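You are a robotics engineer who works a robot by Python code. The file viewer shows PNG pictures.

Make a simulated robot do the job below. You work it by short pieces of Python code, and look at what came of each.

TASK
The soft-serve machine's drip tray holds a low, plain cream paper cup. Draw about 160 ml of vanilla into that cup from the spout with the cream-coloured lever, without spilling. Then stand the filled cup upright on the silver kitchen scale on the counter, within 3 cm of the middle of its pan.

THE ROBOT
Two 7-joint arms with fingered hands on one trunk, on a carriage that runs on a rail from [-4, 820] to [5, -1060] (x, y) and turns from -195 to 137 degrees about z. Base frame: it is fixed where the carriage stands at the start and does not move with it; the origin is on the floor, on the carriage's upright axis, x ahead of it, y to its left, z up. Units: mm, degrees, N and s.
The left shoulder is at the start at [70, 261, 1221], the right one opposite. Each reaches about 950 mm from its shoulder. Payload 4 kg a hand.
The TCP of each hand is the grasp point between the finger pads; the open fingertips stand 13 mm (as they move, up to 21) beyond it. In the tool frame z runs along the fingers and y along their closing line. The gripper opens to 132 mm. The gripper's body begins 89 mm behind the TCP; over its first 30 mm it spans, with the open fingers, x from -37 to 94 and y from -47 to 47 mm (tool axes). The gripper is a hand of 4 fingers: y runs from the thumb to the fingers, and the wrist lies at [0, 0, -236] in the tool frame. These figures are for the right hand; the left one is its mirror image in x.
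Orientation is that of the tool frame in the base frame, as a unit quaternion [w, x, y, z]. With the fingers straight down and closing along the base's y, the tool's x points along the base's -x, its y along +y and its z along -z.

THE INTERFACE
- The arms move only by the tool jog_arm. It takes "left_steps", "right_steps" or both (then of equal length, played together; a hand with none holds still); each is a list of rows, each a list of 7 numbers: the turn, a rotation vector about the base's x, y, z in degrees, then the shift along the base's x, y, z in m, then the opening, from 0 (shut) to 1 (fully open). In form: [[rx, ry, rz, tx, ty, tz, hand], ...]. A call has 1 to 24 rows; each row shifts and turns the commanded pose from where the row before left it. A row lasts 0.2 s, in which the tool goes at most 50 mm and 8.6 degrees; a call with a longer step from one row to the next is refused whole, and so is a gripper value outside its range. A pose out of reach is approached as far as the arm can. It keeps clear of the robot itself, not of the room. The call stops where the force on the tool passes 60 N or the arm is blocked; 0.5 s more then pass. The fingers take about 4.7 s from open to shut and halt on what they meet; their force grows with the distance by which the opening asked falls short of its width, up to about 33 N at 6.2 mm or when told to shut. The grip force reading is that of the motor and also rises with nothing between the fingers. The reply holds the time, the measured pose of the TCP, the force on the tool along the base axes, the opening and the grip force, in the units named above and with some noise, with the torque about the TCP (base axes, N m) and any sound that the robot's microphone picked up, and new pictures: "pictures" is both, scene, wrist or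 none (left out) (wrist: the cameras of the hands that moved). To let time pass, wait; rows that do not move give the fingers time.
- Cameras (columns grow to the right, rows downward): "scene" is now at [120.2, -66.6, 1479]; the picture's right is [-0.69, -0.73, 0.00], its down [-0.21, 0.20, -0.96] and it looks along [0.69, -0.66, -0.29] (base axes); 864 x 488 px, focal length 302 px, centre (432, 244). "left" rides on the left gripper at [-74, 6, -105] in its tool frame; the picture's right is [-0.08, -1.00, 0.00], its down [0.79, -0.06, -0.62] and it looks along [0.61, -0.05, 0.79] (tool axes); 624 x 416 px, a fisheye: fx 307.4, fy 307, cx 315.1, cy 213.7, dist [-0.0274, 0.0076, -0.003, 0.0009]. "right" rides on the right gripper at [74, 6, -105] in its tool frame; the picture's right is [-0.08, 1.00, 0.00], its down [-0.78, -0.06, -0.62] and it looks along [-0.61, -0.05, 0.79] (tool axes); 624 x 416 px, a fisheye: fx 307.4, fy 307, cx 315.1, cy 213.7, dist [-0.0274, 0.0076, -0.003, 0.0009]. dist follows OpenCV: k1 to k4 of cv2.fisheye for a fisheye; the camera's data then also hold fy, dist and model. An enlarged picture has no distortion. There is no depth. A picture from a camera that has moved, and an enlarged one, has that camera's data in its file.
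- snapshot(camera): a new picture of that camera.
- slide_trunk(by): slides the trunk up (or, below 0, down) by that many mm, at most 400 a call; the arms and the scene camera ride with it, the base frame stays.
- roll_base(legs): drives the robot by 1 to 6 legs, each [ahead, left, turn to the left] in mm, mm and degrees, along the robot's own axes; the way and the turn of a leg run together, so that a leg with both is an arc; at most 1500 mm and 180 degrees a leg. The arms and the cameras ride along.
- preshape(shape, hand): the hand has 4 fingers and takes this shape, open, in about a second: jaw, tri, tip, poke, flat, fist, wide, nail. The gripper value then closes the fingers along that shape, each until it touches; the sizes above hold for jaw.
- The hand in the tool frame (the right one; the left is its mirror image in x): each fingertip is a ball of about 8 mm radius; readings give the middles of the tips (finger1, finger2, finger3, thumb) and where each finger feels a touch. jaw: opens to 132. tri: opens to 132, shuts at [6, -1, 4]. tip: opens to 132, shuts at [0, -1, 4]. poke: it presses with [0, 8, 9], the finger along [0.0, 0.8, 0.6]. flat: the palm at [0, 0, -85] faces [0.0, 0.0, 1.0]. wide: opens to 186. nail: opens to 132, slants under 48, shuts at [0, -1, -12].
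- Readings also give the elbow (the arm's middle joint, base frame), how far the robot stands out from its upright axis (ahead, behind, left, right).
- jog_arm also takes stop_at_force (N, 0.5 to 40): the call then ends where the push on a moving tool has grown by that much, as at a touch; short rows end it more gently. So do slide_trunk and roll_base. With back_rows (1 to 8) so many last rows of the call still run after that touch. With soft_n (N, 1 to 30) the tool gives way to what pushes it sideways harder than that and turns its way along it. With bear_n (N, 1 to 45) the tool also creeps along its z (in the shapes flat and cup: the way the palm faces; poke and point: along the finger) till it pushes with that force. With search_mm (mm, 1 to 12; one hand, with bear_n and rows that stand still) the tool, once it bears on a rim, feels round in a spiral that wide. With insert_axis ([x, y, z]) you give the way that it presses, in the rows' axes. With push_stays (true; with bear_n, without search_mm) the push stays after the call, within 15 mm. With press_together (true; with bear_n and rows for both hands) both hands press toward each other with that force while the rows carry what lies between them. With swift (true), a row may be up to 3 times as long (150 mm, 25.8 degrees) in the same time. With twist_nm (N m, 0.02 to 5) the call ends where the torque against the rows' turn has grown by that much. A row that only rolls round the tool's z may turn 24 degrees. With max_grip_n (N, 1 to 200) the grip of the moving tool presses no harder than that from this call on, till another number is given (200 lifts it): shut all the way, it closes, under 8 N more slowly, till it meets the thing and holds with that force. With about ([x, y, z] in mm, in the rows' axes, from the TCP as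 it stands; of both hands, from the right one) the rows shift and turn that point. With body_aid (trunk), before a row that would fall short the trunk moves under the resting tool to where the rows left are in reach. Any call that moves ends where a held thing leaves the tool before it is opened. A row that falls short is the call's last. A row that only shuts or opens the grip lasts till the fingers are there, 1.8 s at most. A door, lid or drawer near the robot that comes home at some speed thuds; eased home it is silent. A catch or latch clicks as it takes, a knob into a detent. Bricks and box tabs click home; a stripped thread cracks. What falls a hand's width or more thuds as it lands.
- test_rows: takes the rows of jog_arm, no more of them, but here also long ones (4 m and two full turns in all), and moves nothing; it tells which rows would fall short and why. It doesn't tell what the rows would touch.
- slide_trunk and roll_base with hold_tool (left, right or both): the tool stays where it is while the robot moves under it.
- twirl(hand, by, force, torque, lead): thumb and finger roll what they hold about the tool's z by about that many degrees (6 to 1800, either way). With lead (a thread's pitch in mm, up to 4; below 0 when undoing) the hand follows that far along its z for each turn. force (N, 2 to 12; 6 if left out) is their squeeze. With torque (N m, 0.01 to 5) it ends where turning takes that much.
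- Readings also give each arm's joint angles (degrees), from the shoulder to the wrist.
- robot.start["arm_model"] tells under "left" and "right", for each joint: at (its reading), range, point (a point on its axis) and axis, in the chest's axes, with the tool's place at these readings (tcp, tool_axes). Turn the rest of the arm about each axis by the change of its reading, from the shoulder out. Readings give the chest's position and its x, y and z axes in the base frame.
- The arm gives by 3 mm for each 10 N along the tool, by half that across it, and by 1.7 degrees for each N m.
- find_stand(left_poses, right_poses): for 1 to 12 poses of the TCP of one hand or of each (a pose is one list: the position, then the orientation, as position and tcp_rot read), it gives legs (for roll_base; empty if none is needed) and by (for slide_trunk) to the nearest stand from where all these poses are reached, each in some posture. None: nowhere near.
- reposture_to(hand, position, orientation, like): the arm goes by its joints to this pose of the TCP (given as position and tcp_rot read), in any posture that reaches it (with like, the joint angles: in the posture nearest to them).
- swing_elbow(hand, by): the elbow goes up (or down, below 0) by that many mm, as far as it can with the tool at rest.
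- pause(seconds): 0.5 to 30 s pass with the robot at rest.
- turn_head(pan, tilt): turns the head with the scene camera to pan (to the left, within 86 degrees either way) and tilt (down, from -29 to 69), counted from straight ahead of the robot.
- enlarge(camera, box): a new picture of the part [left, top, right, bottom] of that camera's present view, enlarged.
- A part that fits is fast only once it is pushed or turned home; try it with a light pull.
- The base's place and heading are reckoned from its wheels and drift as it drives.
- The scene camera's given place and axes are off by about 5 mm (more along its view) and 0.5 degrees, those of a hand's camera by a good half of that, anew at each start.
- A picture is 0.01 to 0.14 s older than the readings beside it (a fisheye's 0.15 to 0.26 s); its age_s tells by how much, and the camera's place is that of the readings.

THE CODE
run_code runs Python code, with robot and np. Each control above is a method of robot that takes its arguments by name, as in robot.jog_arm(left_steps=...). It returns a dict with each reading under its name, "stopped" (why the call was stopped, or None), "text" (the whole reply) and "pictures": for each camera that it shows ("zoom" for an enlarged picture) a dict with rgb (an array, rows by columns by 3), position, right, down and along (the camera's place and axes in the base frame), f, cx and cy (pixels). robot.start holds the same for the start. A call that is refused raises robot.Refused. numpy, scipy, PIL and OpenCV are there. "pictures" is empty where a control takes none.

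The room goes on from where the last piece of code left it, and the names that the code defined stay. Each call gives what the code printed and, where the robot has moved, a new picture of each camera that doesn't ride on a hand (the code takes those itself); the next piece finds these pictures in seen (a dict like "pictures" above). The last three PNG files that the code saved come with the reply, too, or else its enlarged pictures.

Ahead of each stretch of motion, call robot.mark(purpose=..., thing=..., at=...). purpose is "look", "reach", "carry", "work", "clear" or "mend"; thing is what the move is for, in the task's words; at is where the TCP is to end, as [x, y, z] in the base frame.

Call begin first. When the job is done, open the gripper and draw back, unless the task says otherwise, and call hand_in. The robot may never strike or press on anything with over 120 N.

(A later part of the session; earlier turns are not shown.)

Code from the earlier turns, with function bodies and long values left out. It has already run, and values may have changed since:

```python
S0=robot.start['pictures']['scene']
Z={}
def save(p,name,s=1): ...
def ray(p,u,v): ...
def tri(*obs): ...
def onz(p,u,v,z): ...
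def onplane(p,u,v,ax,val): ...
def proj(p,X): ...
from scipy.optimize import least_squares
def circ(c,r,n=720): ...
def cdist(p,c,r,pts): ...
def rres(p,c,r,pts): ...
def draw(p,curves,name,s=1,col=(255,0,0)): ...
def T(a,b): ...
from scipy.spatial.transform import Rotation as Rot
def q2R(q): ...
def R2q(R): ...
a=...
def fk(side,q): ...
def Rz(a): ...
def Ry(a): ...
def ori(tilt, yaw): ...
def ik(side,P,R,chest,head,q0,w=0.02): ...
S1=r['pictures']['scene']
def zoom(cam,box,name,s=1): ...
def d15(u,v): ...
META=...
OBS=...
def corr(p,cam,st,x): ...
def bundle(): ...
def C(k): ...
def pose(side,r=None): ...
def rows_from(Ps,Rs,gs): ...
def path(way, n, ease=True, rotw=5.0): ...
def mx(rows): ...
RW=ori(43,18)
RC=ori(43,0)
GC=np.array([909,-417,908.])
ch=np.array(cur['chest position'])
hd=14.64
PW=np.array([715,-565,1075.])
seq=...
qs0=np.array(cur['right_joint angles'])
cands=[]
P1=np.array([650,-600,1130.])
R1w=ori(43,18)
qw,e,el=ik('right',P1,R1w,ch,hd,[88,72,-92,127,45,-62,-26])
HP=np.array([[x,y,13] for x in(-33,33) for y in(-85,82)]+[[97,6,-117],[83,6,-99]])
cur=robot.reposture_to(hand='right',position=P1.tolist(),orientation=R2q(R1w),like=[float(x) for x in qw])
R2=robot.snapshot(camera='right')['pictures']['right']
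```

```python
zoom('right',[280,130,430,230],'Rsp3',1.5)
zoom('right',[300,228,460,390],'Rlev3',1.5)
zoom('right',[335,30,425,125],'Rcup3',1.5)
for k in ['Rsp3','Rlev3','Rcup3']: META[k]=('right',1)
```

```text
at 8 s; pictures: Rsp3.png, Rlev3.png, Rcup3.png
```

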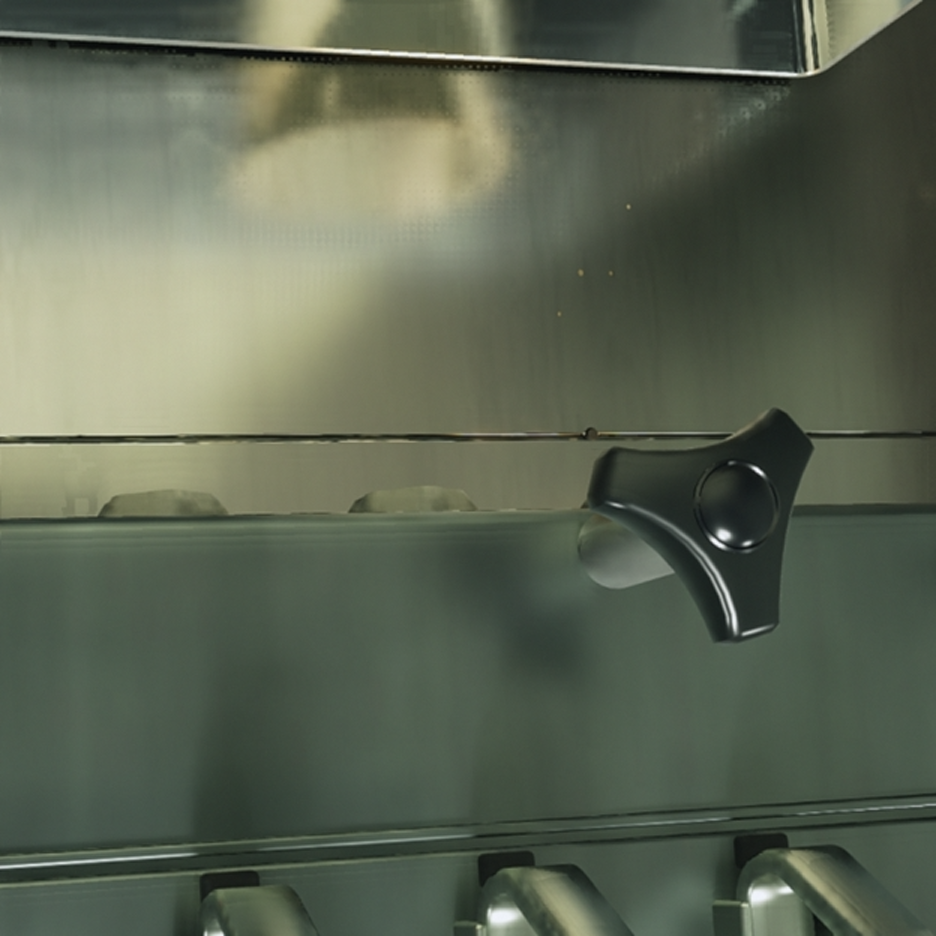

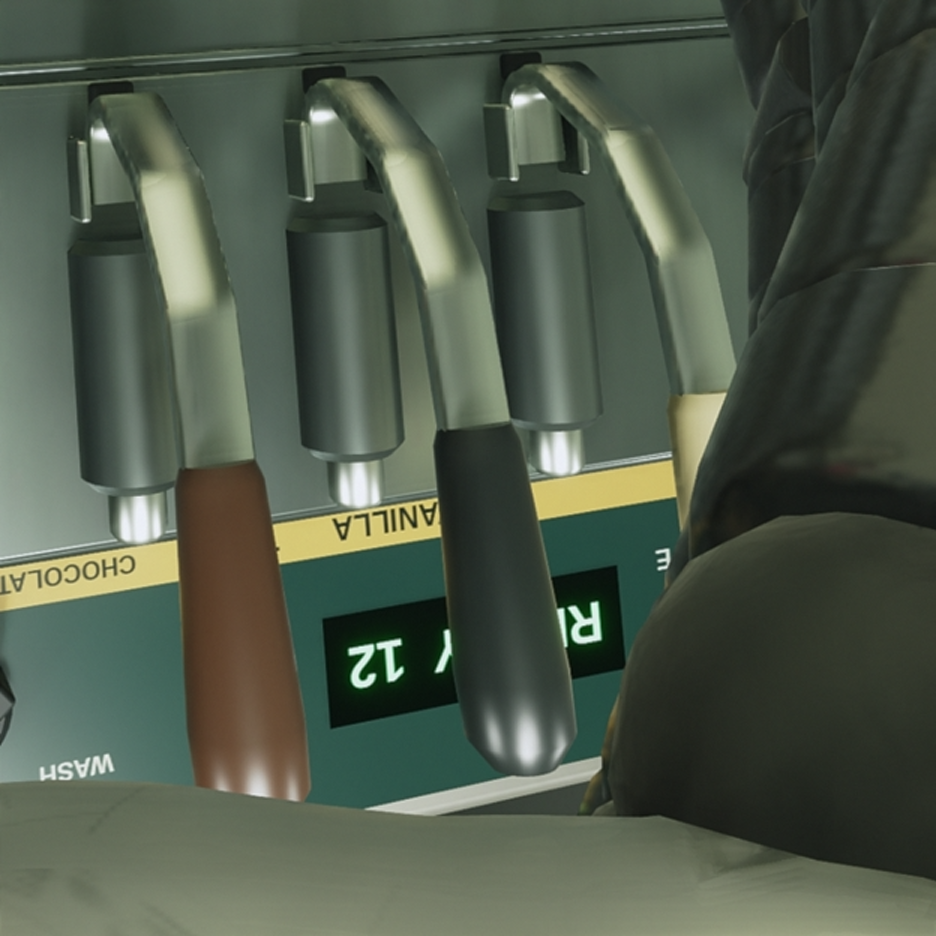

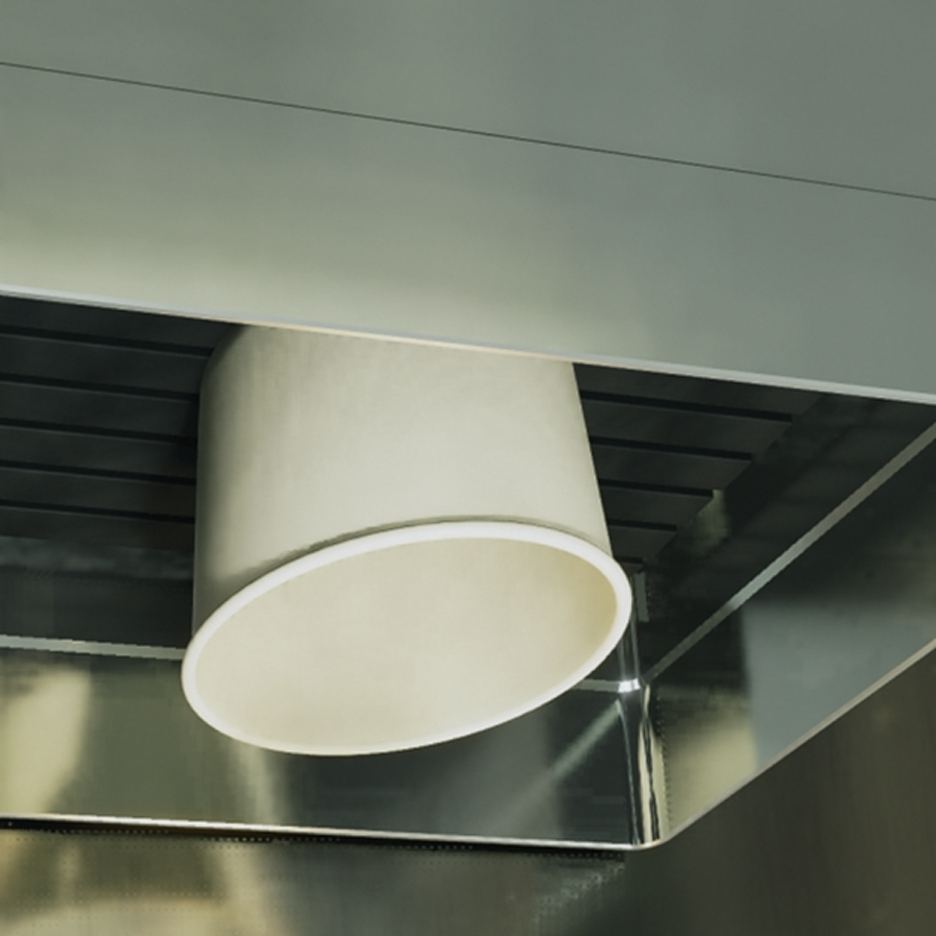

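```python
OBS['kM'].append(('Rsp3',*d15(740,505)))
OBS['trayL'].append(('Rsp3',*d15(815,74)))
CAL,PT=bundle()
print('spout tw',onplane(C('Rsp3'),*d15(413,487),1,-481),'ch',onplane(C('Rsp3'),*d15(163,491),1,-541))
for x in [890,900,910,920,930]: print(x,onplane(C('Rsp3'),*d15(413,487),0,x),onplane(C('Rsp3'),*d15(163,491),0,x))
print('knob bottom',onplane(C('Rsp3'),*d15(778,408),0,830),'block bottom',onplane(C('Rsp3'),*d15(500,511),0,878))
RIM={'cup1':a if isinstance(a,np.ndarray) else np.array([[272,208],[555,163],[450,103],[380,267],[300,160],[520,218],[350,125],[300,250],[530,124],[450,254]],float),
'Rcup1':np.array([[190,357],[435,352],[312,266],[313,444],[225,294],[400,291],[226,418],[400,415]],float),
'Rcup3':np.array([d15(*p) for p in [(182,680),(632,600),(470,521),(335,756),(300,558),(500,722),(200,720),(590,542),(200,630),(600,660)]])}
rr_=least_squares(lambda x:np.concatenate([rres(C(k),x[:3],x[3],RIM[k]) for k in RIM]),[915,-417,925,45]);print(rr_.x,rr_.fun.round(1))
for z in [925,930,935]: print(z,onz(C('Rcup3'),*d15(400,342),z),onz(C('Rcup1'),300,164,z))
print('bracket',onplane(C('Rlev3'),*d15(505,103),1,-431.5),onplane(C('Rlev3'),*d15(513,180),1,-431.5),onplane(C('Rlev3'),*d15(484,104),1,-432.5),onplane(C('Rlev3'),*d15(489,178),1,-432.5))
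print('arm end',onplane(C('Rlev3'),*d15(540,163),1,-421),'rod',onplane(C('Rlev3'),*d15(520,40),0,877))
```

```text
cal [ 1.13  5.75  3.7  -0.22 -0.1  -0.34  0.17 -1.53  7.93  0.33  0.11 -0.44  0.   -0.   -0.    0.    0.    0.    0.02 -1.05  0.02] rms 0.3969773401843982
van [ 799.8 -419.8 1291.4] [2.4 2.7 2.2]
tw [ 800.  -479.6 1291.3] [2.4 2.4 2.2]
ch [ 801.  -539.5 1291.3] [2.5 2.2 2.2]
kM [ 826.7 -446.4 1083.6] [2.5 2.7 2.5]
kLB [ 825.8 -310.3 1089.7] [2.6 3.3 2.6]
kLT [ 823.3 -316.1 1170.9] [2.8 3.3 2.4]
kRT [ 826.2 -629.  1171.6] [3.  2.3 2.4]
kRB [ 830.5 -629.4 1088. ] [2.8 2.4 2.6]
corner [ 726.5 -348.5  889.3] [2.8 3.2 3.6]
spot [ 666.7 -603.9  888.8] [2.9 2.5 3.6]
trayL [ 991.7 -303.9  917.9] [3.4 3.7 3.7]
trayR [ 996.7 -655.6  916.4] [3.9 2.8 3.8]
screw [ 996.4 -217.1  808.6] [3.5 4.2 4.6]
cup [ 912.1 -415.8  915.3] [3.2 3.1 3.6]
stain [  529.8 -1178.6   890.2] [3.7 6.7 4.7]
ink [  448.9 -1162.7   908.2] [3.8 6.5 4.6]
plunger [ 873.1 -418.9 1259.4] [2.7 2.8 2.2]
spout tw [ 901.8 -481.  1065.3] ch [ 893.8 -541.  1068.3]
890 [ 890.  -485.9 1067.8] [ 890.  -542.  1069.1]
900 [ 900.  -481.8 1065.7] [ 900.  -539.4 1067. ]
910 [ 910.  -477.6 1063.6] [ 910.  -536.9 1064.9]
920 [ 920.  -473.5 1061.4] [ 920.  -534.3 1062.8]
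930 [ 930.  -469.4 1059.3] [ 930.  -531.8 1060.7]
knob bottom [ 830.  -434.  1064.6] block bottom [ 878.  -471.3 1075.4]
[ 911.17180871 -416.01499321  917.81617256   45.00236642] [-0.3  0.3  0.2  2.  -2.   0.5 -0.5  0.8 -0.8  1.3 -0.1  0.   0.2 -0.1  0.   0.4 -0.6 -0.5  0.5 -0.8 -1.2  2.3 -1.3 -0.1  2.1 -0.7 -0.7 -1.1]
925 [ 816.  -467.7  925. ] [ 813.2 -415.5  925. ]
930 [ 809.5 -471.5  930. ] [ 809.1 -415.4  930. ]
935 [ 803.  -475.3  935. ] [ 805.  -415.3  935. ]
bracket [ 860.5 -431.5 1159.4] [ 859.5 -431.5 1179.6] [ 869.4 -432.5 1159.8] [ 869.6 -432.5 1179.7]
arm end [ 862.7 -421.  1176. ] rod [ 877.  -415.1 1142.9]
at 8 s; pictures: none, as the robot has not moved
```

```python
def tips(side,r=None):
    r=r or cur;P,R=pose(side,r);return P+np.array(r[side+'_fingertips'])@R.T
def ball(p,c,rad=8):
    d=c-p['position'];d=d/np.linalg.norm(d);u=np.cross(d,[0.3,0.2,1]);u/=np.linalg.norm(u);v=np.cross(d,u)
    t=np.linspace(0,2*np.pi,60);return c+rad*(np.outer(np.cos(t),u)+np.outer(np.sin(t),v))
p=robot.enlarge(camera='scene',box=[335,305,420,370])['pictures']['zoom'];Z['tipsS']=p;META['tipsS']=('scene',1)
draw(p,[ball(p,c) for c in tips('right')],'a.png',1.5)
draw(R2,[ball(R2,c) for c in tips('right')],'b.png',2)
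draw(Z['hand'],[ball(Z['hand'],c) for c in tips('right',robot.start)],'c.png',2)
```

```text
at 8 s; pictures: a.png, b.png, c.png
```

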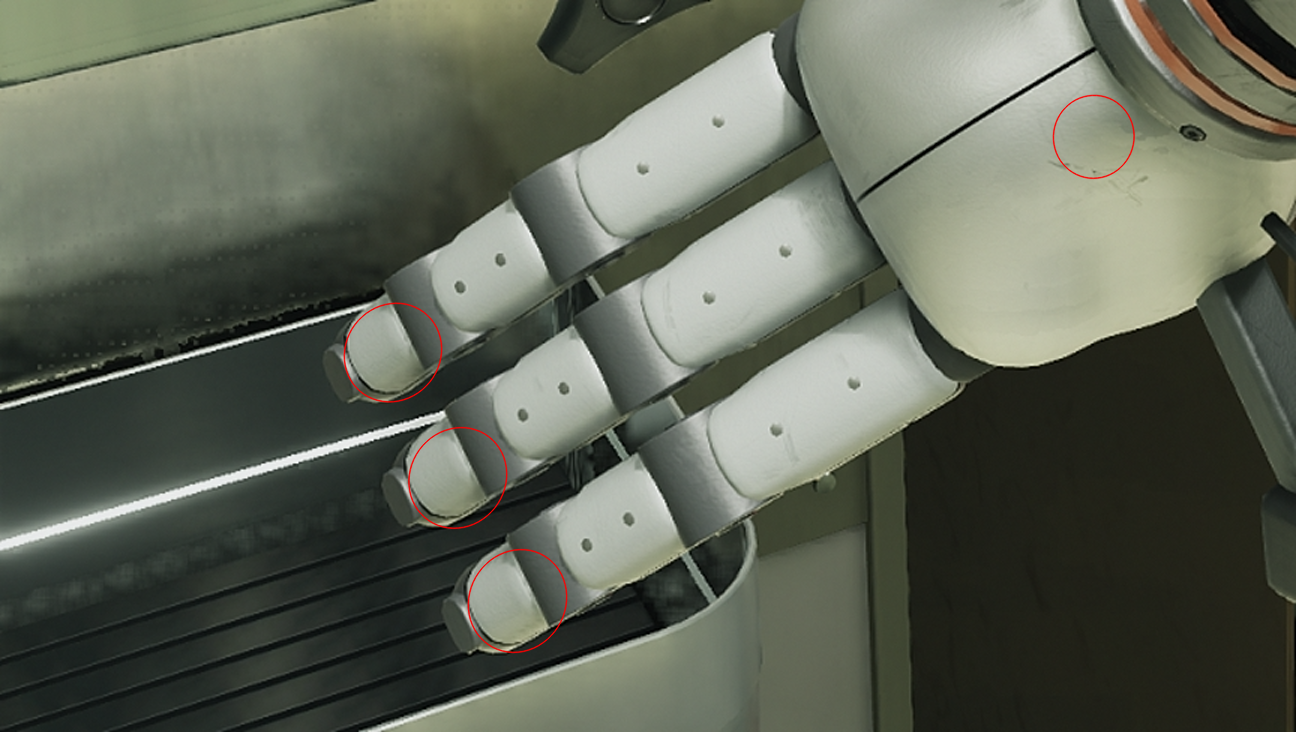

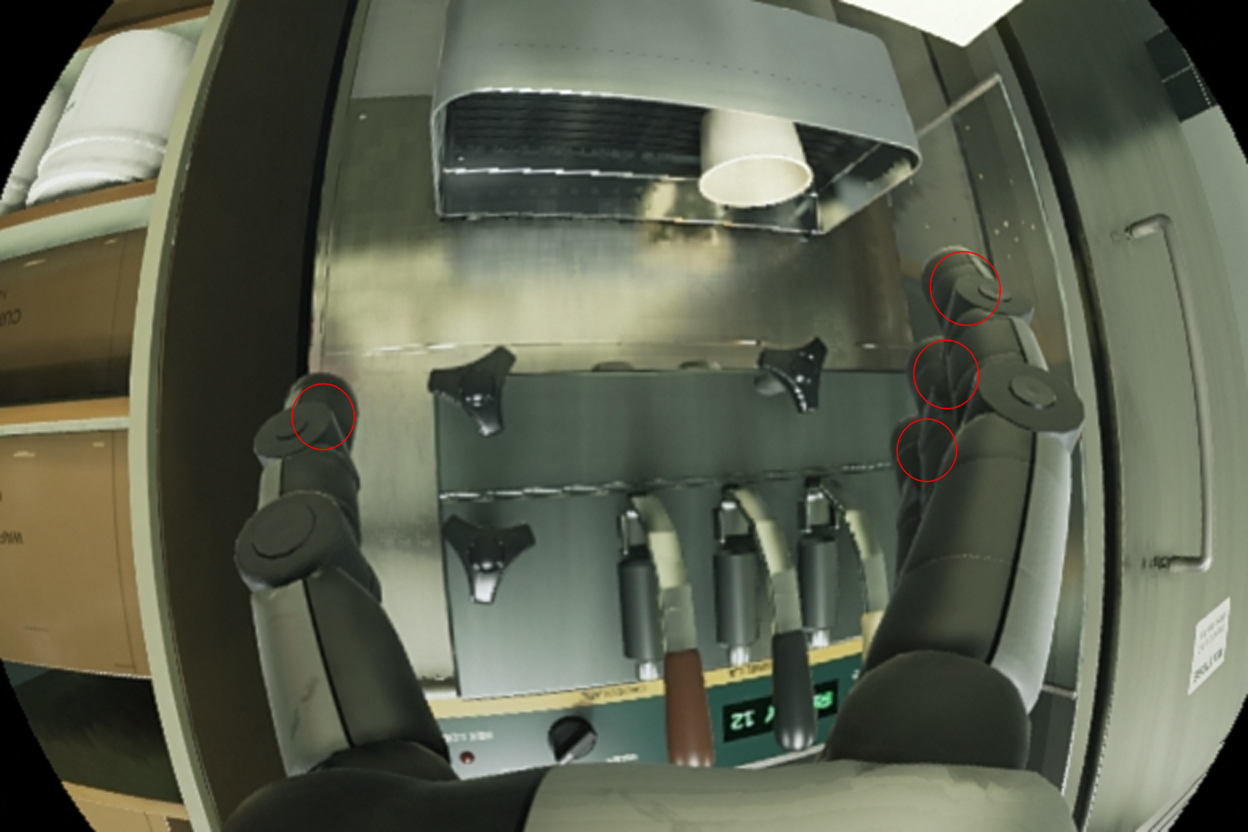

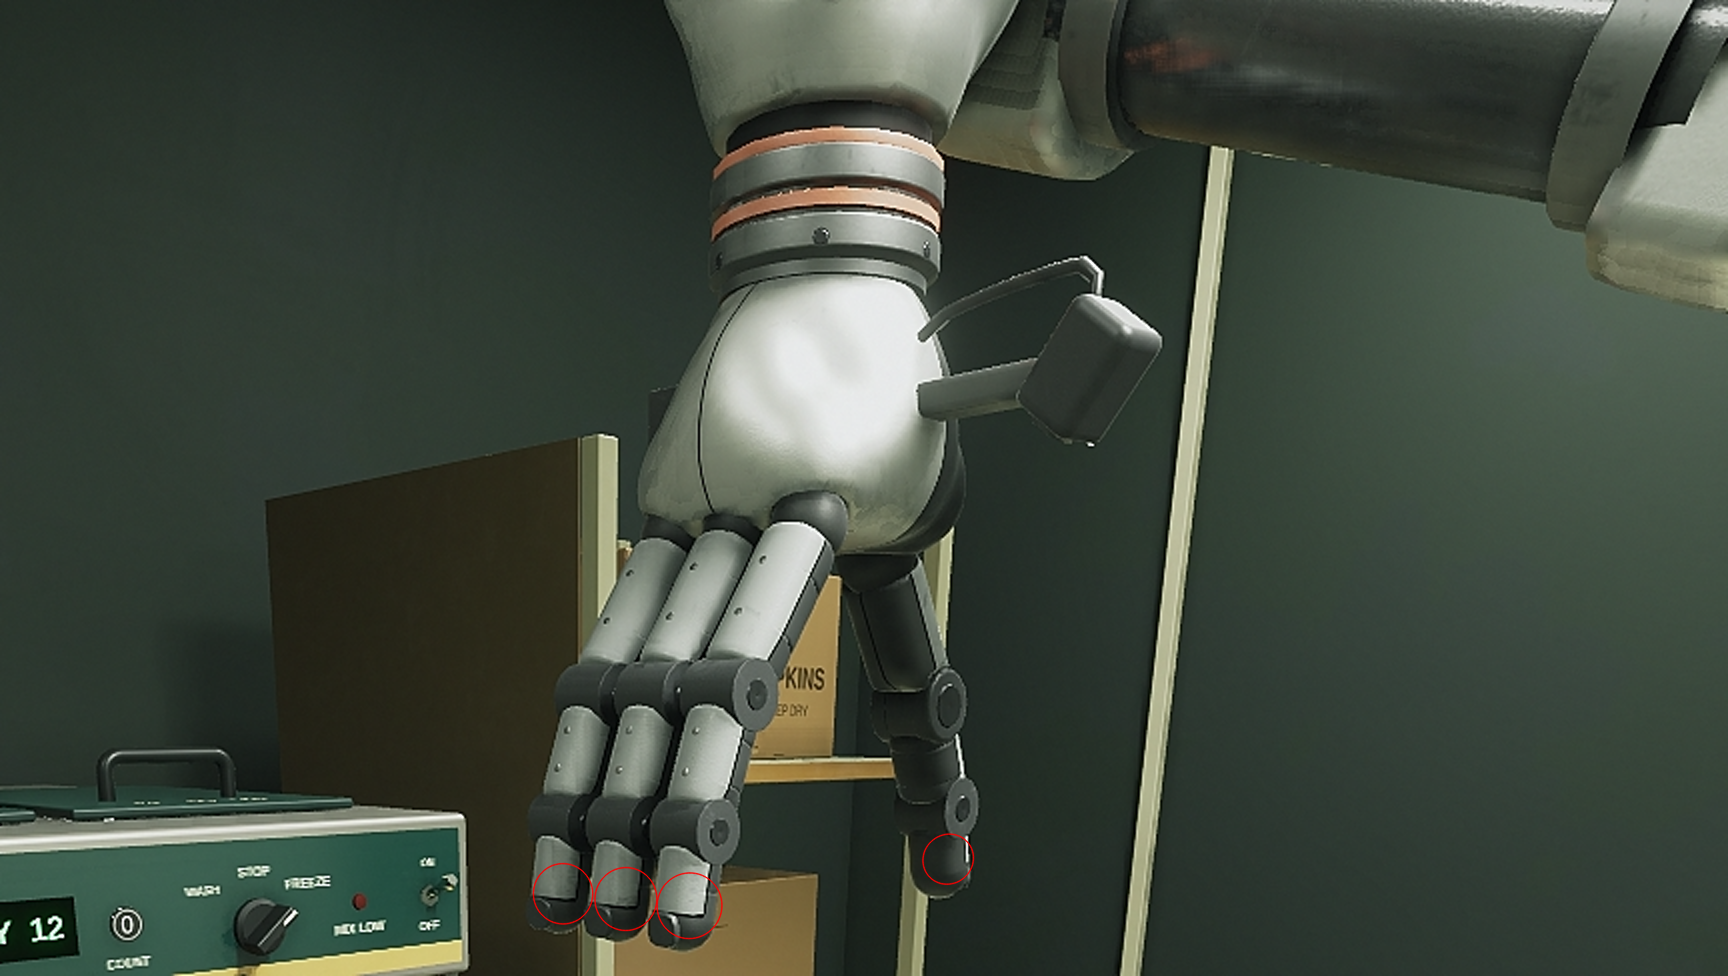

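```python
zoom('right',[195,160,295,310],'Rk3',1.5);META['Rk3']=('right',1)
zoom('right',[165,35,260,125],'Rt3',1.5);META['Rt3']=('right',1)
zoom('scene',[255,345,335,400],'cup3',1.5);META['cup3']=('scene',1)
```

```text
at 8 s; pictures: Rk3.png, Rt3.png, cup3.png
```

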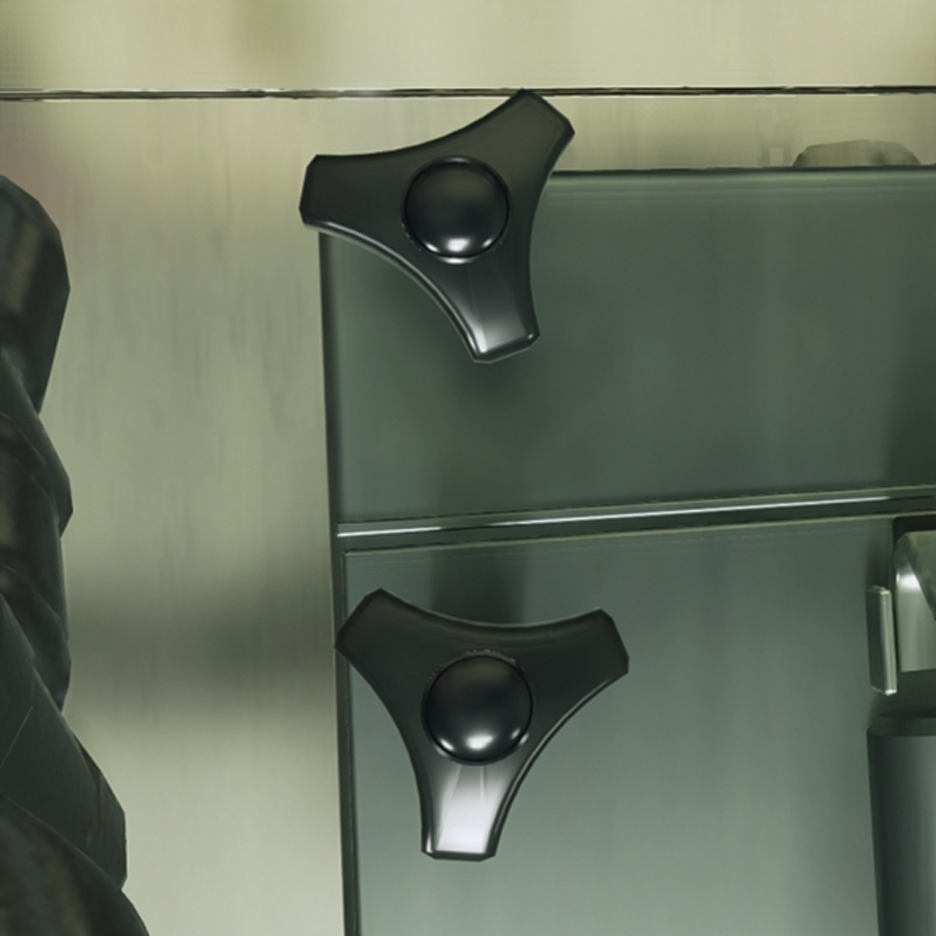

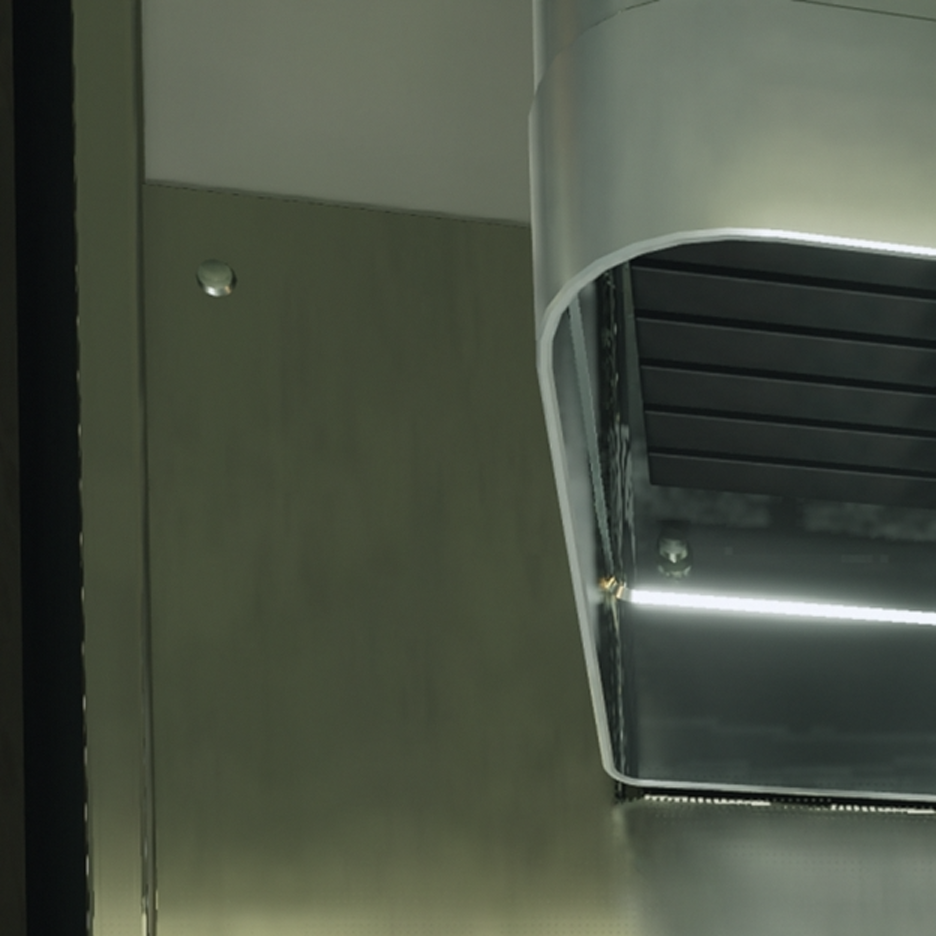

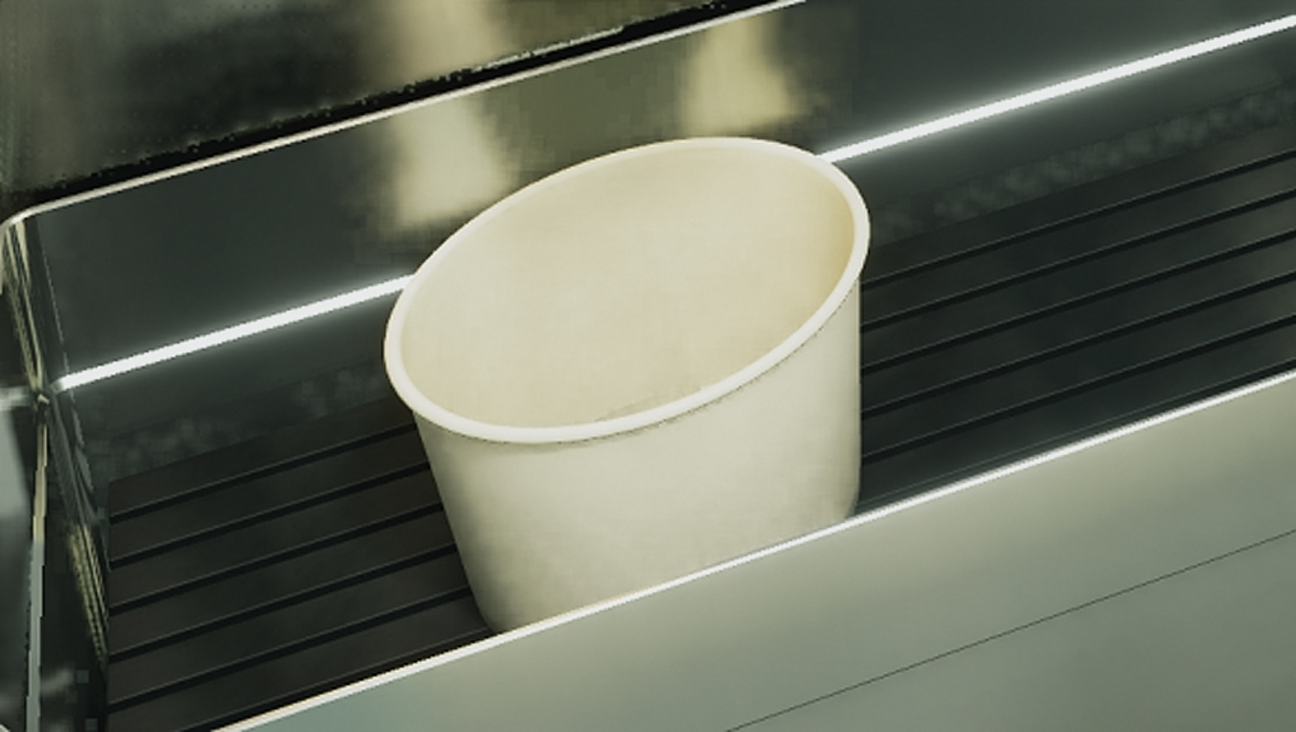

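```python
OBS['kRB'].append(('Rk3',*d15(456,210)));OBS['kRT'].append(('Rk3',*d15(478,708)))
OBS['trayR'].append(('Rt3',*d15(613,776)))
OBS['screwR']=[('Rcup',13,357),('cup2',*d15(1072,231)),('Rt3',*d15(216,278))]
OBS['screwT']=[('cup0',584,116),('cup2',*d15(935,204)),('Rt3',*d15(675,552)),('Rcup2',*d15(79,551))]
Z['R2']=R2;META['R2']=('right',1);META['hand']=('scene',0)
OBS['corner'].append(('R2',963/2-.25,46/2-.25))
FIX=[('tipsS',*d15(448,480),tips('right')[1],2.0),('hand',620/2,902/2,tips('right',robot.start)[1],2.5),('R2',958/2,283/2,tips('right')[0],1.5),('R2',320/2,408/2,tips('right')[3],1.5)]
def gkey(k): return (META[k][0],META[k][1],*np.round(np.array(Z[k]['position'])/15).astype(int))
def groups():
    G=[];gi={}
    for k in META:
        for i,g in enumerate(G):
            if META[g]==META[k] and np.linalg.norm(Z[g]['position']-Z[k]['position'])<3 and np.linalg.norm(Z[g]['along']-Z[k]['along'])<.01: gi[k]=i;break
        else: gi[k]=len(G);G.append(k)
    return G,gi
def corr2(k,x,e):
    q=corr(Z[k],*META[k],x);Re=Rot.from_rotvec(np.radians(e[3:])).as_matrix()
    q.update(position=q['position']+e[:3],right=Re@q['right'],down=Re@q['down'],along=Re@q['along']);return q
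def bundle(sp=1.0,sr=0.2,show=None):
    global CAL,PT,GE,GI
    G,GI=groups();ng=len(G)
    names=list(OBS);X0=np.array([tri(*[(Z[k],u,v) for k,u,v in OBS[n]])[0] for n in names])
    sig=np.array([3,3,5,.35,.35,.35]+[2,2,3,.25,.25,.25]*2+[2,4,.3]+sum([[.5]*3+[.05]*3 if META[g][0]=='scene' else [sp]*3+[sr]*3 for g in G],[]));n0=len(sig)
    def f(x):
        Cc={k:corr2(k,x,x[21+6*GI[k]:27+6*GI[k]]) for k in META};out=[x[:n0]/sig]
        for k,u,v,X,s_ in FIX:
            o,d=ray(Cc[k],u,v);out.append(np.cross(X-o,d)/s_)
        for i,n in enumerate(names):
            X=x[n0+3*i:n0+3+3*i]
            for k,u,v in OBS[n]:
                o,d=ray(Cc[k],u,v);out.append(np.cross(X-o,d)/0.6)
        return np.concatenate(out)
    r=least_squares(f,np.r_[np.zeros(n0),X0.ravel()],max_nfev=12)
    sd=np.sqrt(np.diag(np.linalg.inv(r.jac.T@r.jac)))
    CAL=r.x[:21];GE=r.x[21:n0].reshape(-1,6)
    print('cal',CAL.round(2),'rms',np.sqrt(np.mean(r.fun[n0+3*len(FIX):]**2))*0.6,'cost',r.cost)
    for g,e in zip(G,GE): print(' ',g,e.round(2))
    PT={n:r.x[n0+3*i:n0+3+3*i] for i,n in enumerate(names)}
    for i,n in enumerate(names):
        if show is None or n in show: print(n,PT[n].round(1),sd[n0+3*i:n0+3+3*i].round(1))
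def C(k): return corr2(k,CAL,GE[GI[k]])
bundle()
```

```text
cal [ 0.64  1.73 -2.21  0.08  0.14 -0.16  1.44  0.99  0.04 -0.   -0.11 -0.01  0.   -0.    0.    0.   -0.    0.    0.02 -0.17  0.02] rms 0.31013444794909306 cost 39.506934720590216
  lev0 [-0.01 -0.   -0.02 -0.01  0.01 -0.01]
  Rcup [ 0.04  0.01  0.27 -0.06  0.19  0.11]
  lev2 [-0.03  0.01 -0.02  0.01 -0.01  0.  ]
  Rlev2 [-0.23  0.62 -0.18 -0.09  0.21  0.23]
  Rsp3 [ 0.23 -0.26  0.23  0.41 -0.3  -0.24]
van [ 797.6 -420.5 1300.6] [1.6 1.3 1.2]
tw [ 797.2 -480.3 1300.5] [1.6 1.2 1.2]
ch [ 797.6 -540.2 1300.7] [1.6 1.2 1.2]
kM [ 825.1 -447.3 1092.6] [1.6 1.2 1.3]
kLB [ 824.2 -311.1 1098.9] [1.9 1.5 1.5]
kLT [ 822.9 -316.9 1179.5] [2.1 1.4 1.5]
kRT [ 822.2 -629.4 1181.6] [1.6 1.2 1.2]
kRB [ 825.9 -629.6 1098.9] [1.7 1.2 1.3]
corner [ 725.6 -348.8  898.3] [1.8 1.4 1.8]
spot [ 663.8 -603.5  898.9] [1.8 1.3 1.9]
trayL [ 988.9 -306.   929.6] [2.4 1.7 2.2]
trayR [ 991.2 -656.8  928.8] [2.6 1.6 2.1]
screw [ 995.2 -219.1  819.8] [2.8 1.9 2.7]
cup [ 909.8 -417.   926. ] [2.2 1.5 2. ]
stain [  521.8 -1171.2   904. ] [2.8 4.5 3.4]
ink [  441.6 -1155.5   921. ] [2.6 4.4 3.3]
plunger [ 870.8 -419.9 1268.8] [1.8 1.4 1.3]
screwR [ 999.9 -736.1  818.4] [4.6 2.3 3.9]
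screwT [ 986.9 -642.9  878.5] [2.7 1.6 2.3]
at 8 s; pictures: none, as the robot has not moved
```

```python
RL=ori(2,-30);GL=np.array([802,-420.5,1265.])
preL=GL-RL[:,2]*60
rl=path([(*pose('left'),1),(preL-RL[:,2]*50+[0,0,8],ori(10,-27),.45),(preL,RL,.38)],18)
print(mx(rl),robot.test_rows(left_steps=rl)['text'])
robot.mark(purpose='reach',thing='cream-coloured lever',at=GL.tolist())
cur=robot.jog_arm(left_steps=rl,pictures='wrist');print(cur['text'])
L3=robot.snapshot(camera='left')['pictures']['left'];save(L3,'L3.png',2)
```

```text
(np.float64(6.2), np.float64(26.3)) every row is in reach
left fingertips at the last pose, as now bent (base frame): [[793.0, -330.0, 1290.0], [792.0, -329.0, 1267.0], [791.0, -329.0, 1244.0], [716.0, -458.0, 1267.0]]
time: 11.8
left_position: [749.5, -389.7, 1265.4]
left_tcp_rot: [0.669, 0.19, 0.696, -0.179]
left_wrist_force: [0.5, 0.4, 0.3]
left_wrist_torque: [0.0, 0.01, -0.01]
left_opening: 44.2
left_finger_force: 0.0
left_shape: jaw
left_fingertips: [[-22.7, 30.3, 4.8], [-0.6, 30.0, 4.5], [22.9, 30.2, 4.4], [-0.5, -29.9, 3.3]]
left_joint angles: [112.9, 4.7, -102.7, 80.2, -162.0, 27.1, 8.1]
left_elbow: [339.0, -20.6, 1358.2]
right_position: [649.7, -599.7, 1128.8]
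right_tcp_rot: [0.394, -0.144, 0.906, 0.063]
right_wrist_force: [-0.5, 0.7, -0.1]
right_wrist_torque: [-0.01, 0.02, -0.01]
right_opening: 132.1
right_finger_force: 0.0
right_shape: jaw
right_fingertips: [[22.7, 73.7, 4.8], [0.3, 73.6, 5.0], [-23.3, 74.0, 5.5], [0.1, -75.0, 4.0]]
right_joint angles: [89.4, 81.2, -83.3, 139.3, 54.6, -68.1, -28.6]
right_elbow: [313.4, -944.3, 1221.5]
left joints allow a turn about the tool's z of: [180.0, -230.0]
trunk travel left (down, up): [-699.0, 241.0]
robot x, y, heading: [1.1, -377.8, 14.6]
stands out: [757.0, 339.0, 1395.0, 894.0]
chest position: [2.5, -378.0, 1220.1]
chest axes: [[0.9675, 0.2528, -0.0002], [-0.2528, 0.9675, -0.0002], [0.0001, 0.0002, 1.0]]
head pan, tilt: [-43.5, 16.9]
at 12 s; pictures: scene, L3.png
```

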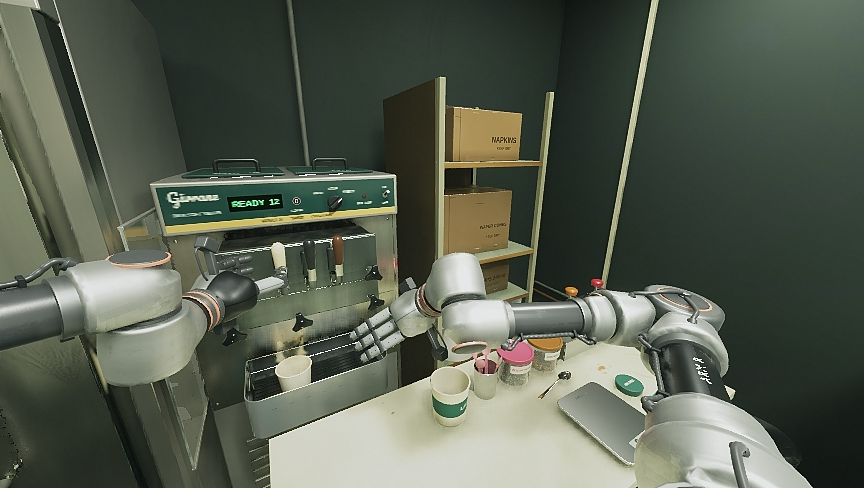

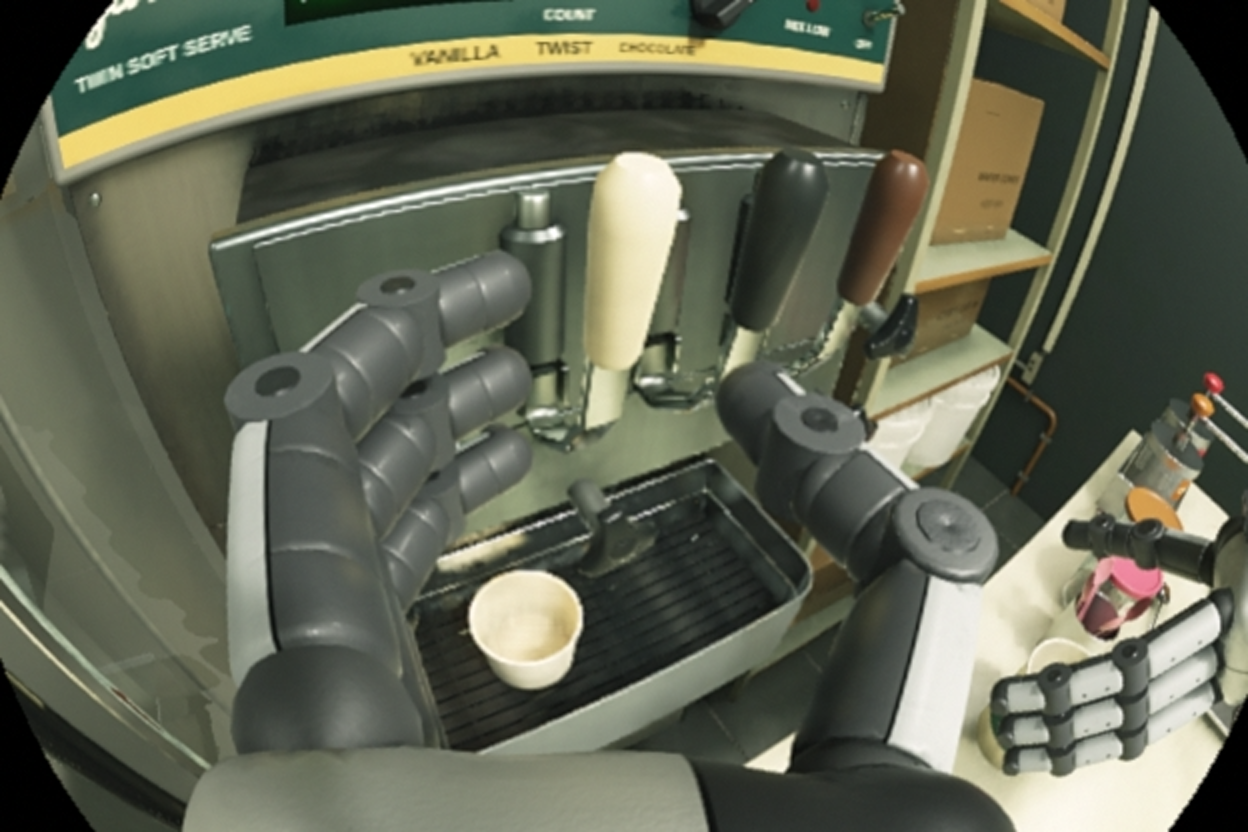

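```python
zoom('left',[230,60,480,250],'Llev4',1.5);META['Llev4']=('left',1)
zoom('left',[222,275,304,355],'Lcup4',1.5);META['Lcup4']=('left',1)
zoom('scene',[215,230,325,305],'lev4',1.5);META['lev4']=('scene',1)
```

```text
at 12 s; pictures: Llev4.png, Lcup4.png, lev4.png
```

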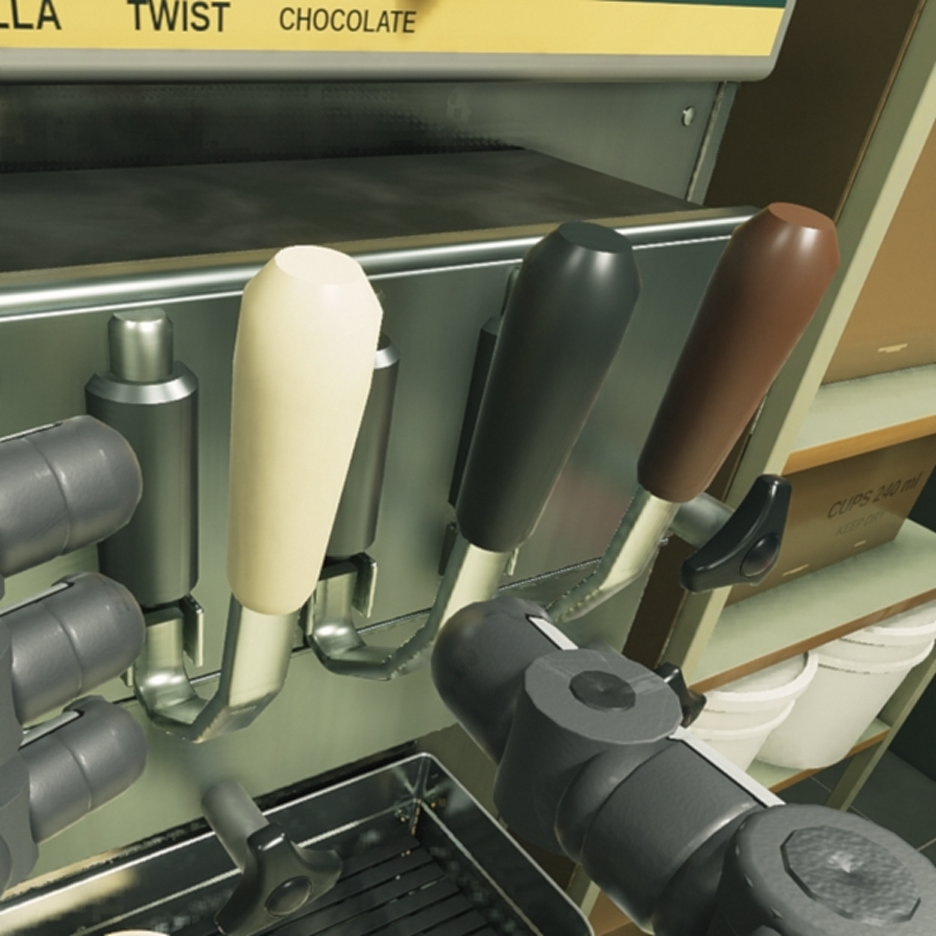

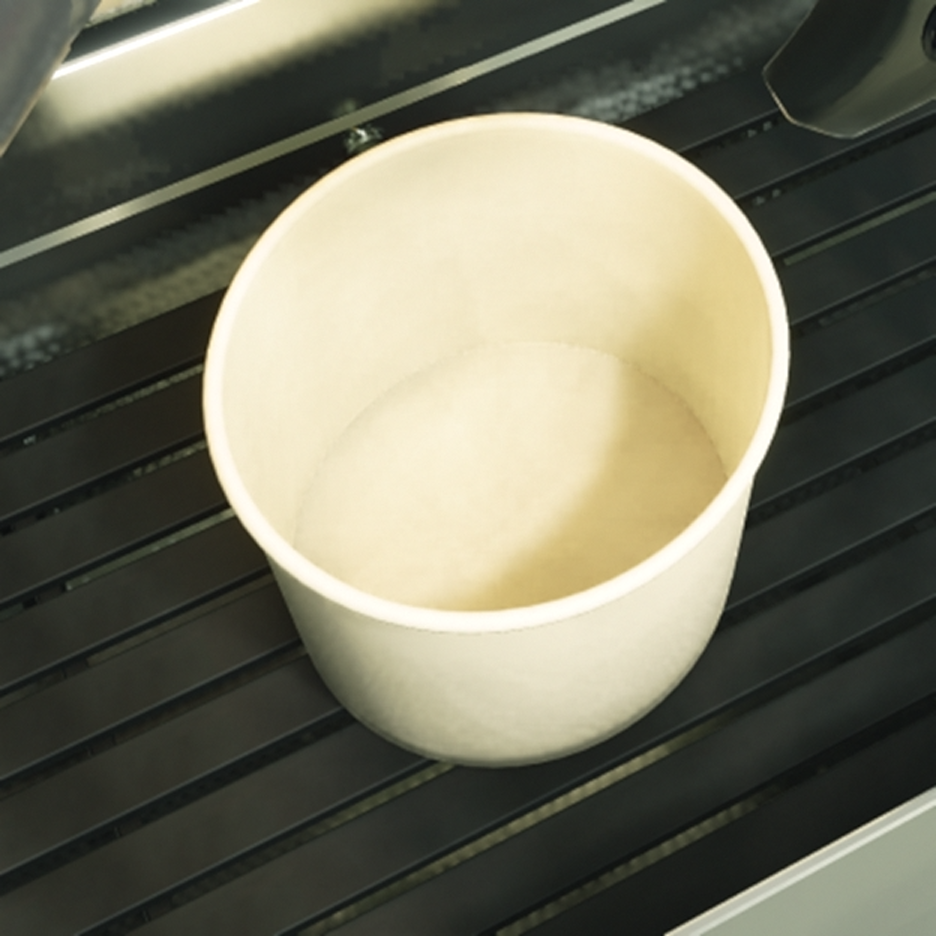

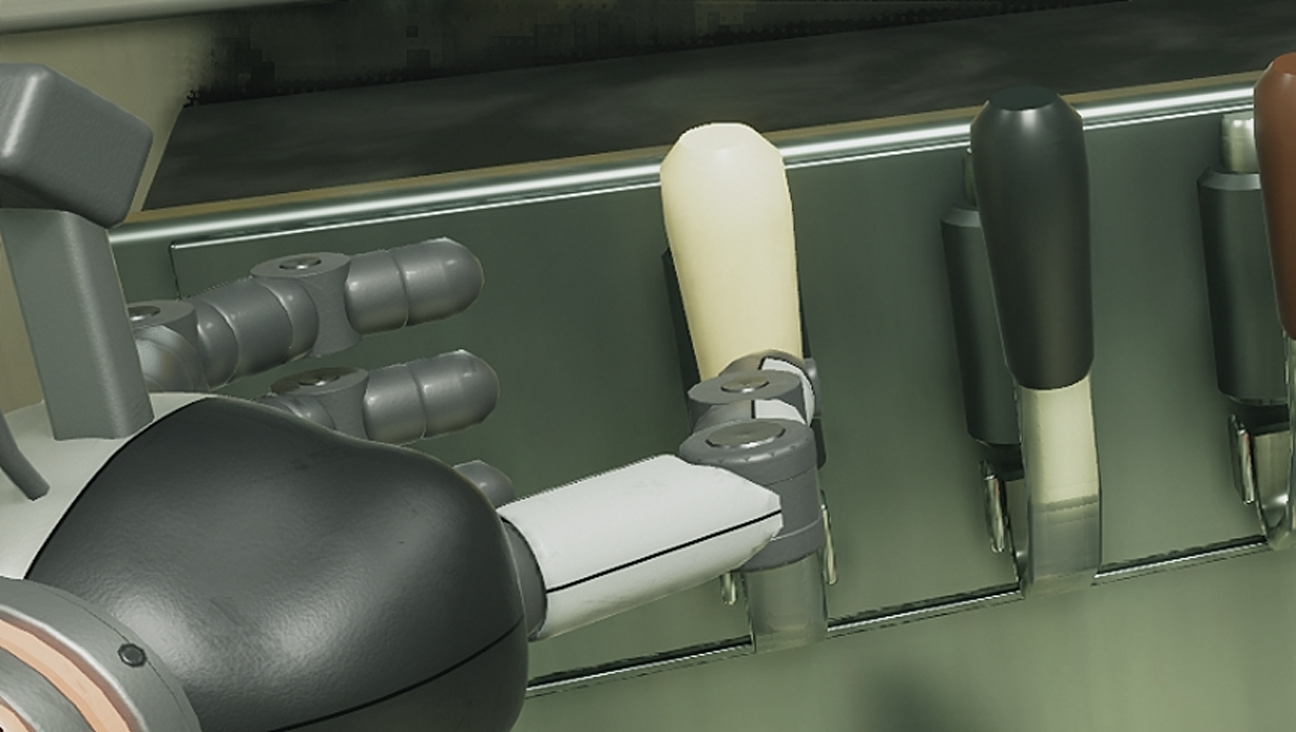

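```python
OBS['van'].append(('Llev4',*d15(318,264)));OBS['tw'].append(('Llev4',*d15(596,237)));OBS['ch'].append(('Llev4',*d15(801,215)))
OBS['plunger'].append(('Llev4',*d15(139,314)));OBS['kM'].append(('Llev4',*d15(290,895)));OBS['kRT'].append(('Llev4',*d15(761,555)));OBS['trayR'].append(('Llev4',*d15(427,755)))
tl=tips('left')
FIX+=[('lev4',*d15(441,278),tl[0],1.5),('lev4',*d15(456,390),tl[1],1.5),('Llev4',*d15(80,478),tl[0],1.2),('Llev4',*d15(497,660),tl[3],1.2)]
bundle(show=['van','tw','kM','cup','trayL','plunger','spot'])
c4=C('Lcup4')
rim=np.array([d15(*p) for p in [(203,400),(790,350),(520,113),(465,632),(300,193),(700,168),(270,555),(690,560),(400,134),(590,613),(760,462),(230,290)]])
RIM['Lcup4']=rim
RIM['cup3']=np.array([d15(*p) for p in [(384,350),(871,230),(725,138),(530,443),(500,201),(750,384),(420,415),(830,160),(620,153),(650,426),(840,310)]])
rr_=least_squares(lambda x:np.concatenate([rres(C(k),x[:3],x[3],RIM[k]) for k in RIM]),[915,-417,925,45]);print('rim',rr_.x,np.abs(rr_.fun).max())
CUP=rr_.x.copy()
f4=least_squares(lambda x:rres(c4,x,CUP[3],rim),CUP[:3]);print(f4.x,f4.fun.round(1))
flo=np.array([d15(*p) for p in [(540,343),(450,356),(380,396),(325,455),(298,520),(620,358),(690,408),(722,460)]])
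f5=least_squares(lambda x:rres(c4,[*f4.x[:2],x[0]],x[1],flo),[870,36]);print('floor',f5.x,f5.fun.round(1))
bas=np.array([d15(*p) for p in [(500,767),(420,754),(350,712),(315,665),(580,754),(660,702),(710,640)]])
f6=least_squares(lambda x:rres(c4,[*f4.x[:2],x[0]],x[1],bas),[870,36]);print('base',f6.x,f6.fun.round(1))
inn=np.array([d15(*p) for p in [(223,400),(771,350),(520,129),(465,610),(690,527),(290,542)]])
print('inner rim',rres(c4,f4.x,0,inn).round(1))
print('handle bottom',tri((C('Llev4'),*d15(268,590)),(C('lev2'),*d15(537,297)),(C('lev1'),*d15(535,395))))
print('bracket R top',onplane(C('Llev4'),*d15(200,612),1,-431),'bot',onplane(C('Llev4'),*d15(199,665),1,-431),'arm end',onplane(C('Llev4'),*d15(163,622),1,-420.3))
print('bracket',onplane(C('Rlev3'),*d15(505,103),1,-431.5),onplane(C('Rlev3'),*d15(513,180),1,-431.5),onplane(C('Rlev3'),*d15(484,104),1,-432.5),onplane(C('Rlev3'),*d15(489,178),1,-432.5))
print(tri((C('Llev4'),*d15(200,610)),(C('Rlev3'),*d15(514,180))),tri((C('Llev4'),*d15(199,665)),(C('Rlev3'),*d15(507,103))))
```

```text
cal [ 0.63  1.65 -4.07  0.15  0.08 -0.09  1.73  1.13 -0.67 -0.1  -0.07 -0.01 -0.2  -0.56 -2.27  0.02  0.03 -0.   -0.54  0.58  0.01] rms 0.3029729680867516 cost 44.32658524554029
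  lev0 [ 0.    0.   -0.04 -0.    0.01 -0.  ]
  Rcup [-0.14  0.03  0.69 -0.05  0.19  0.11]
  lev2 [-0.05  0.01  0.01  0.   -0.01  0.  ]
  Rlev2 [-0.4   0.59  0.21 -0.1   0.2   0.24]
  Rsp3 [ 0.93  0.01 -0.02  0.44 -0.35 -0.22]
  Llev4 [-0.05  0.11  0.26 -0.02 -0.01 -0.01]
van [ 798.3 -419.1 1301.7] [1.2 0.7 0.8]
tw [ 797.7 -479.1 1301.9] [1.2 0.8 0.8]
kM [ 826.3 -445.9 1093.4] [1.2 0.8 1. ]
spot [ 665.  -602.5  898.7] [1.5 1.2 1.7]
trayL [ 990.5 -304.   930.4] [2.  1.1 1.8]
cup [ 911.4 -415.4  926.5] [1.8 1.  1.7]
plunger [ 872.  -418.4 1270.1] [1.5 0.8 0.9]
rim [ 910.04275033 -415.92491444  928.552014     45.45554825] 2.369464801001641
[ 911.65798319 -417.13903727  925.90411791] [-0.1 -0.4 -0.1 -0.1  0.3  0.1 -0.1  0.8  0.3  0.2 -0.6 -0.5]
floor [870.24241061  36.86754932] [-0.2  0.1 -0.2 -0.1 -0.3  0.3  0.2  0.2]
base [864.83301311  36.6612304 ] [-0.1 -0.2 -0.  -0.   0.3 -0.1  0.2]
inner rim [42.4 42.1 42.1 42.  42.3 42.1]
handle bottom (array([ 807.6, -419.2, 1233.5]), [0.1, 0.3, 0.4])
bracket R top [ 865.4 -431.  1187.3] bot [ 865.9 -431.  1167.6] arm end [ 867.4 -420.3 1185.6]
bracket [ 860.8 -431.5 1170.3] [ 860.  -431.5 1190.9] [ 869.9 -432.5 1170.8] [ 870.5 -432.5 1191.1]
(array([ 862.1, -429.6, 1190.9]), [0.4, 0.4]) (array([ 862.8, -429.6, 1170.4]), [0.1, 0.1])
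at 12 s; pictures: none, as the robot has not moved
```

```python
def vol(depth,H=55.7,r0=36.5,r1=42.2):
    h=H-depth;r=r0+(r1-r0)*h/H;return np.pi/3*h*(r0*r0+r0*r+r*r)/1000
print([(d,round(vol(d))) for d in [0,10,15,20,21,22,25,30,40,50]])
RL=ori(0,-30);GL=np.array([803,-419.3,1267.])
PIV=np.array([867,-419.3,1180.])
def arc(P,R,a): return PIV+Ry(-a)@(P-PIV),Ry(-a)@R
rl=path([(*pose('left'),.38),(GL,RL,.32)],5)
Ps,Rs=zip(*[arc(GL,RL,a) for a in range(0,46,5)])
print(robot.test_rows(left_steps=rl+rows_from(Ps,Rs,[0]*len(Ps)))['text'])
```

```text
[(0, 271), (10, 217), (15, 191), (20, 165), (21, 160), (22, 155), (25, 140), (30, 116), (40, 69), (50, 24)]
every row is in reach
left fingertips at the last pose, as now bent (base frame): [[759.0, -396.0, 1228.0], [775.0, -396.0, 1212.0], [791.0, -396.0, 1196.0], [752.0, -450.0, 1189.0]]
at 12 s; pictures: scene
```

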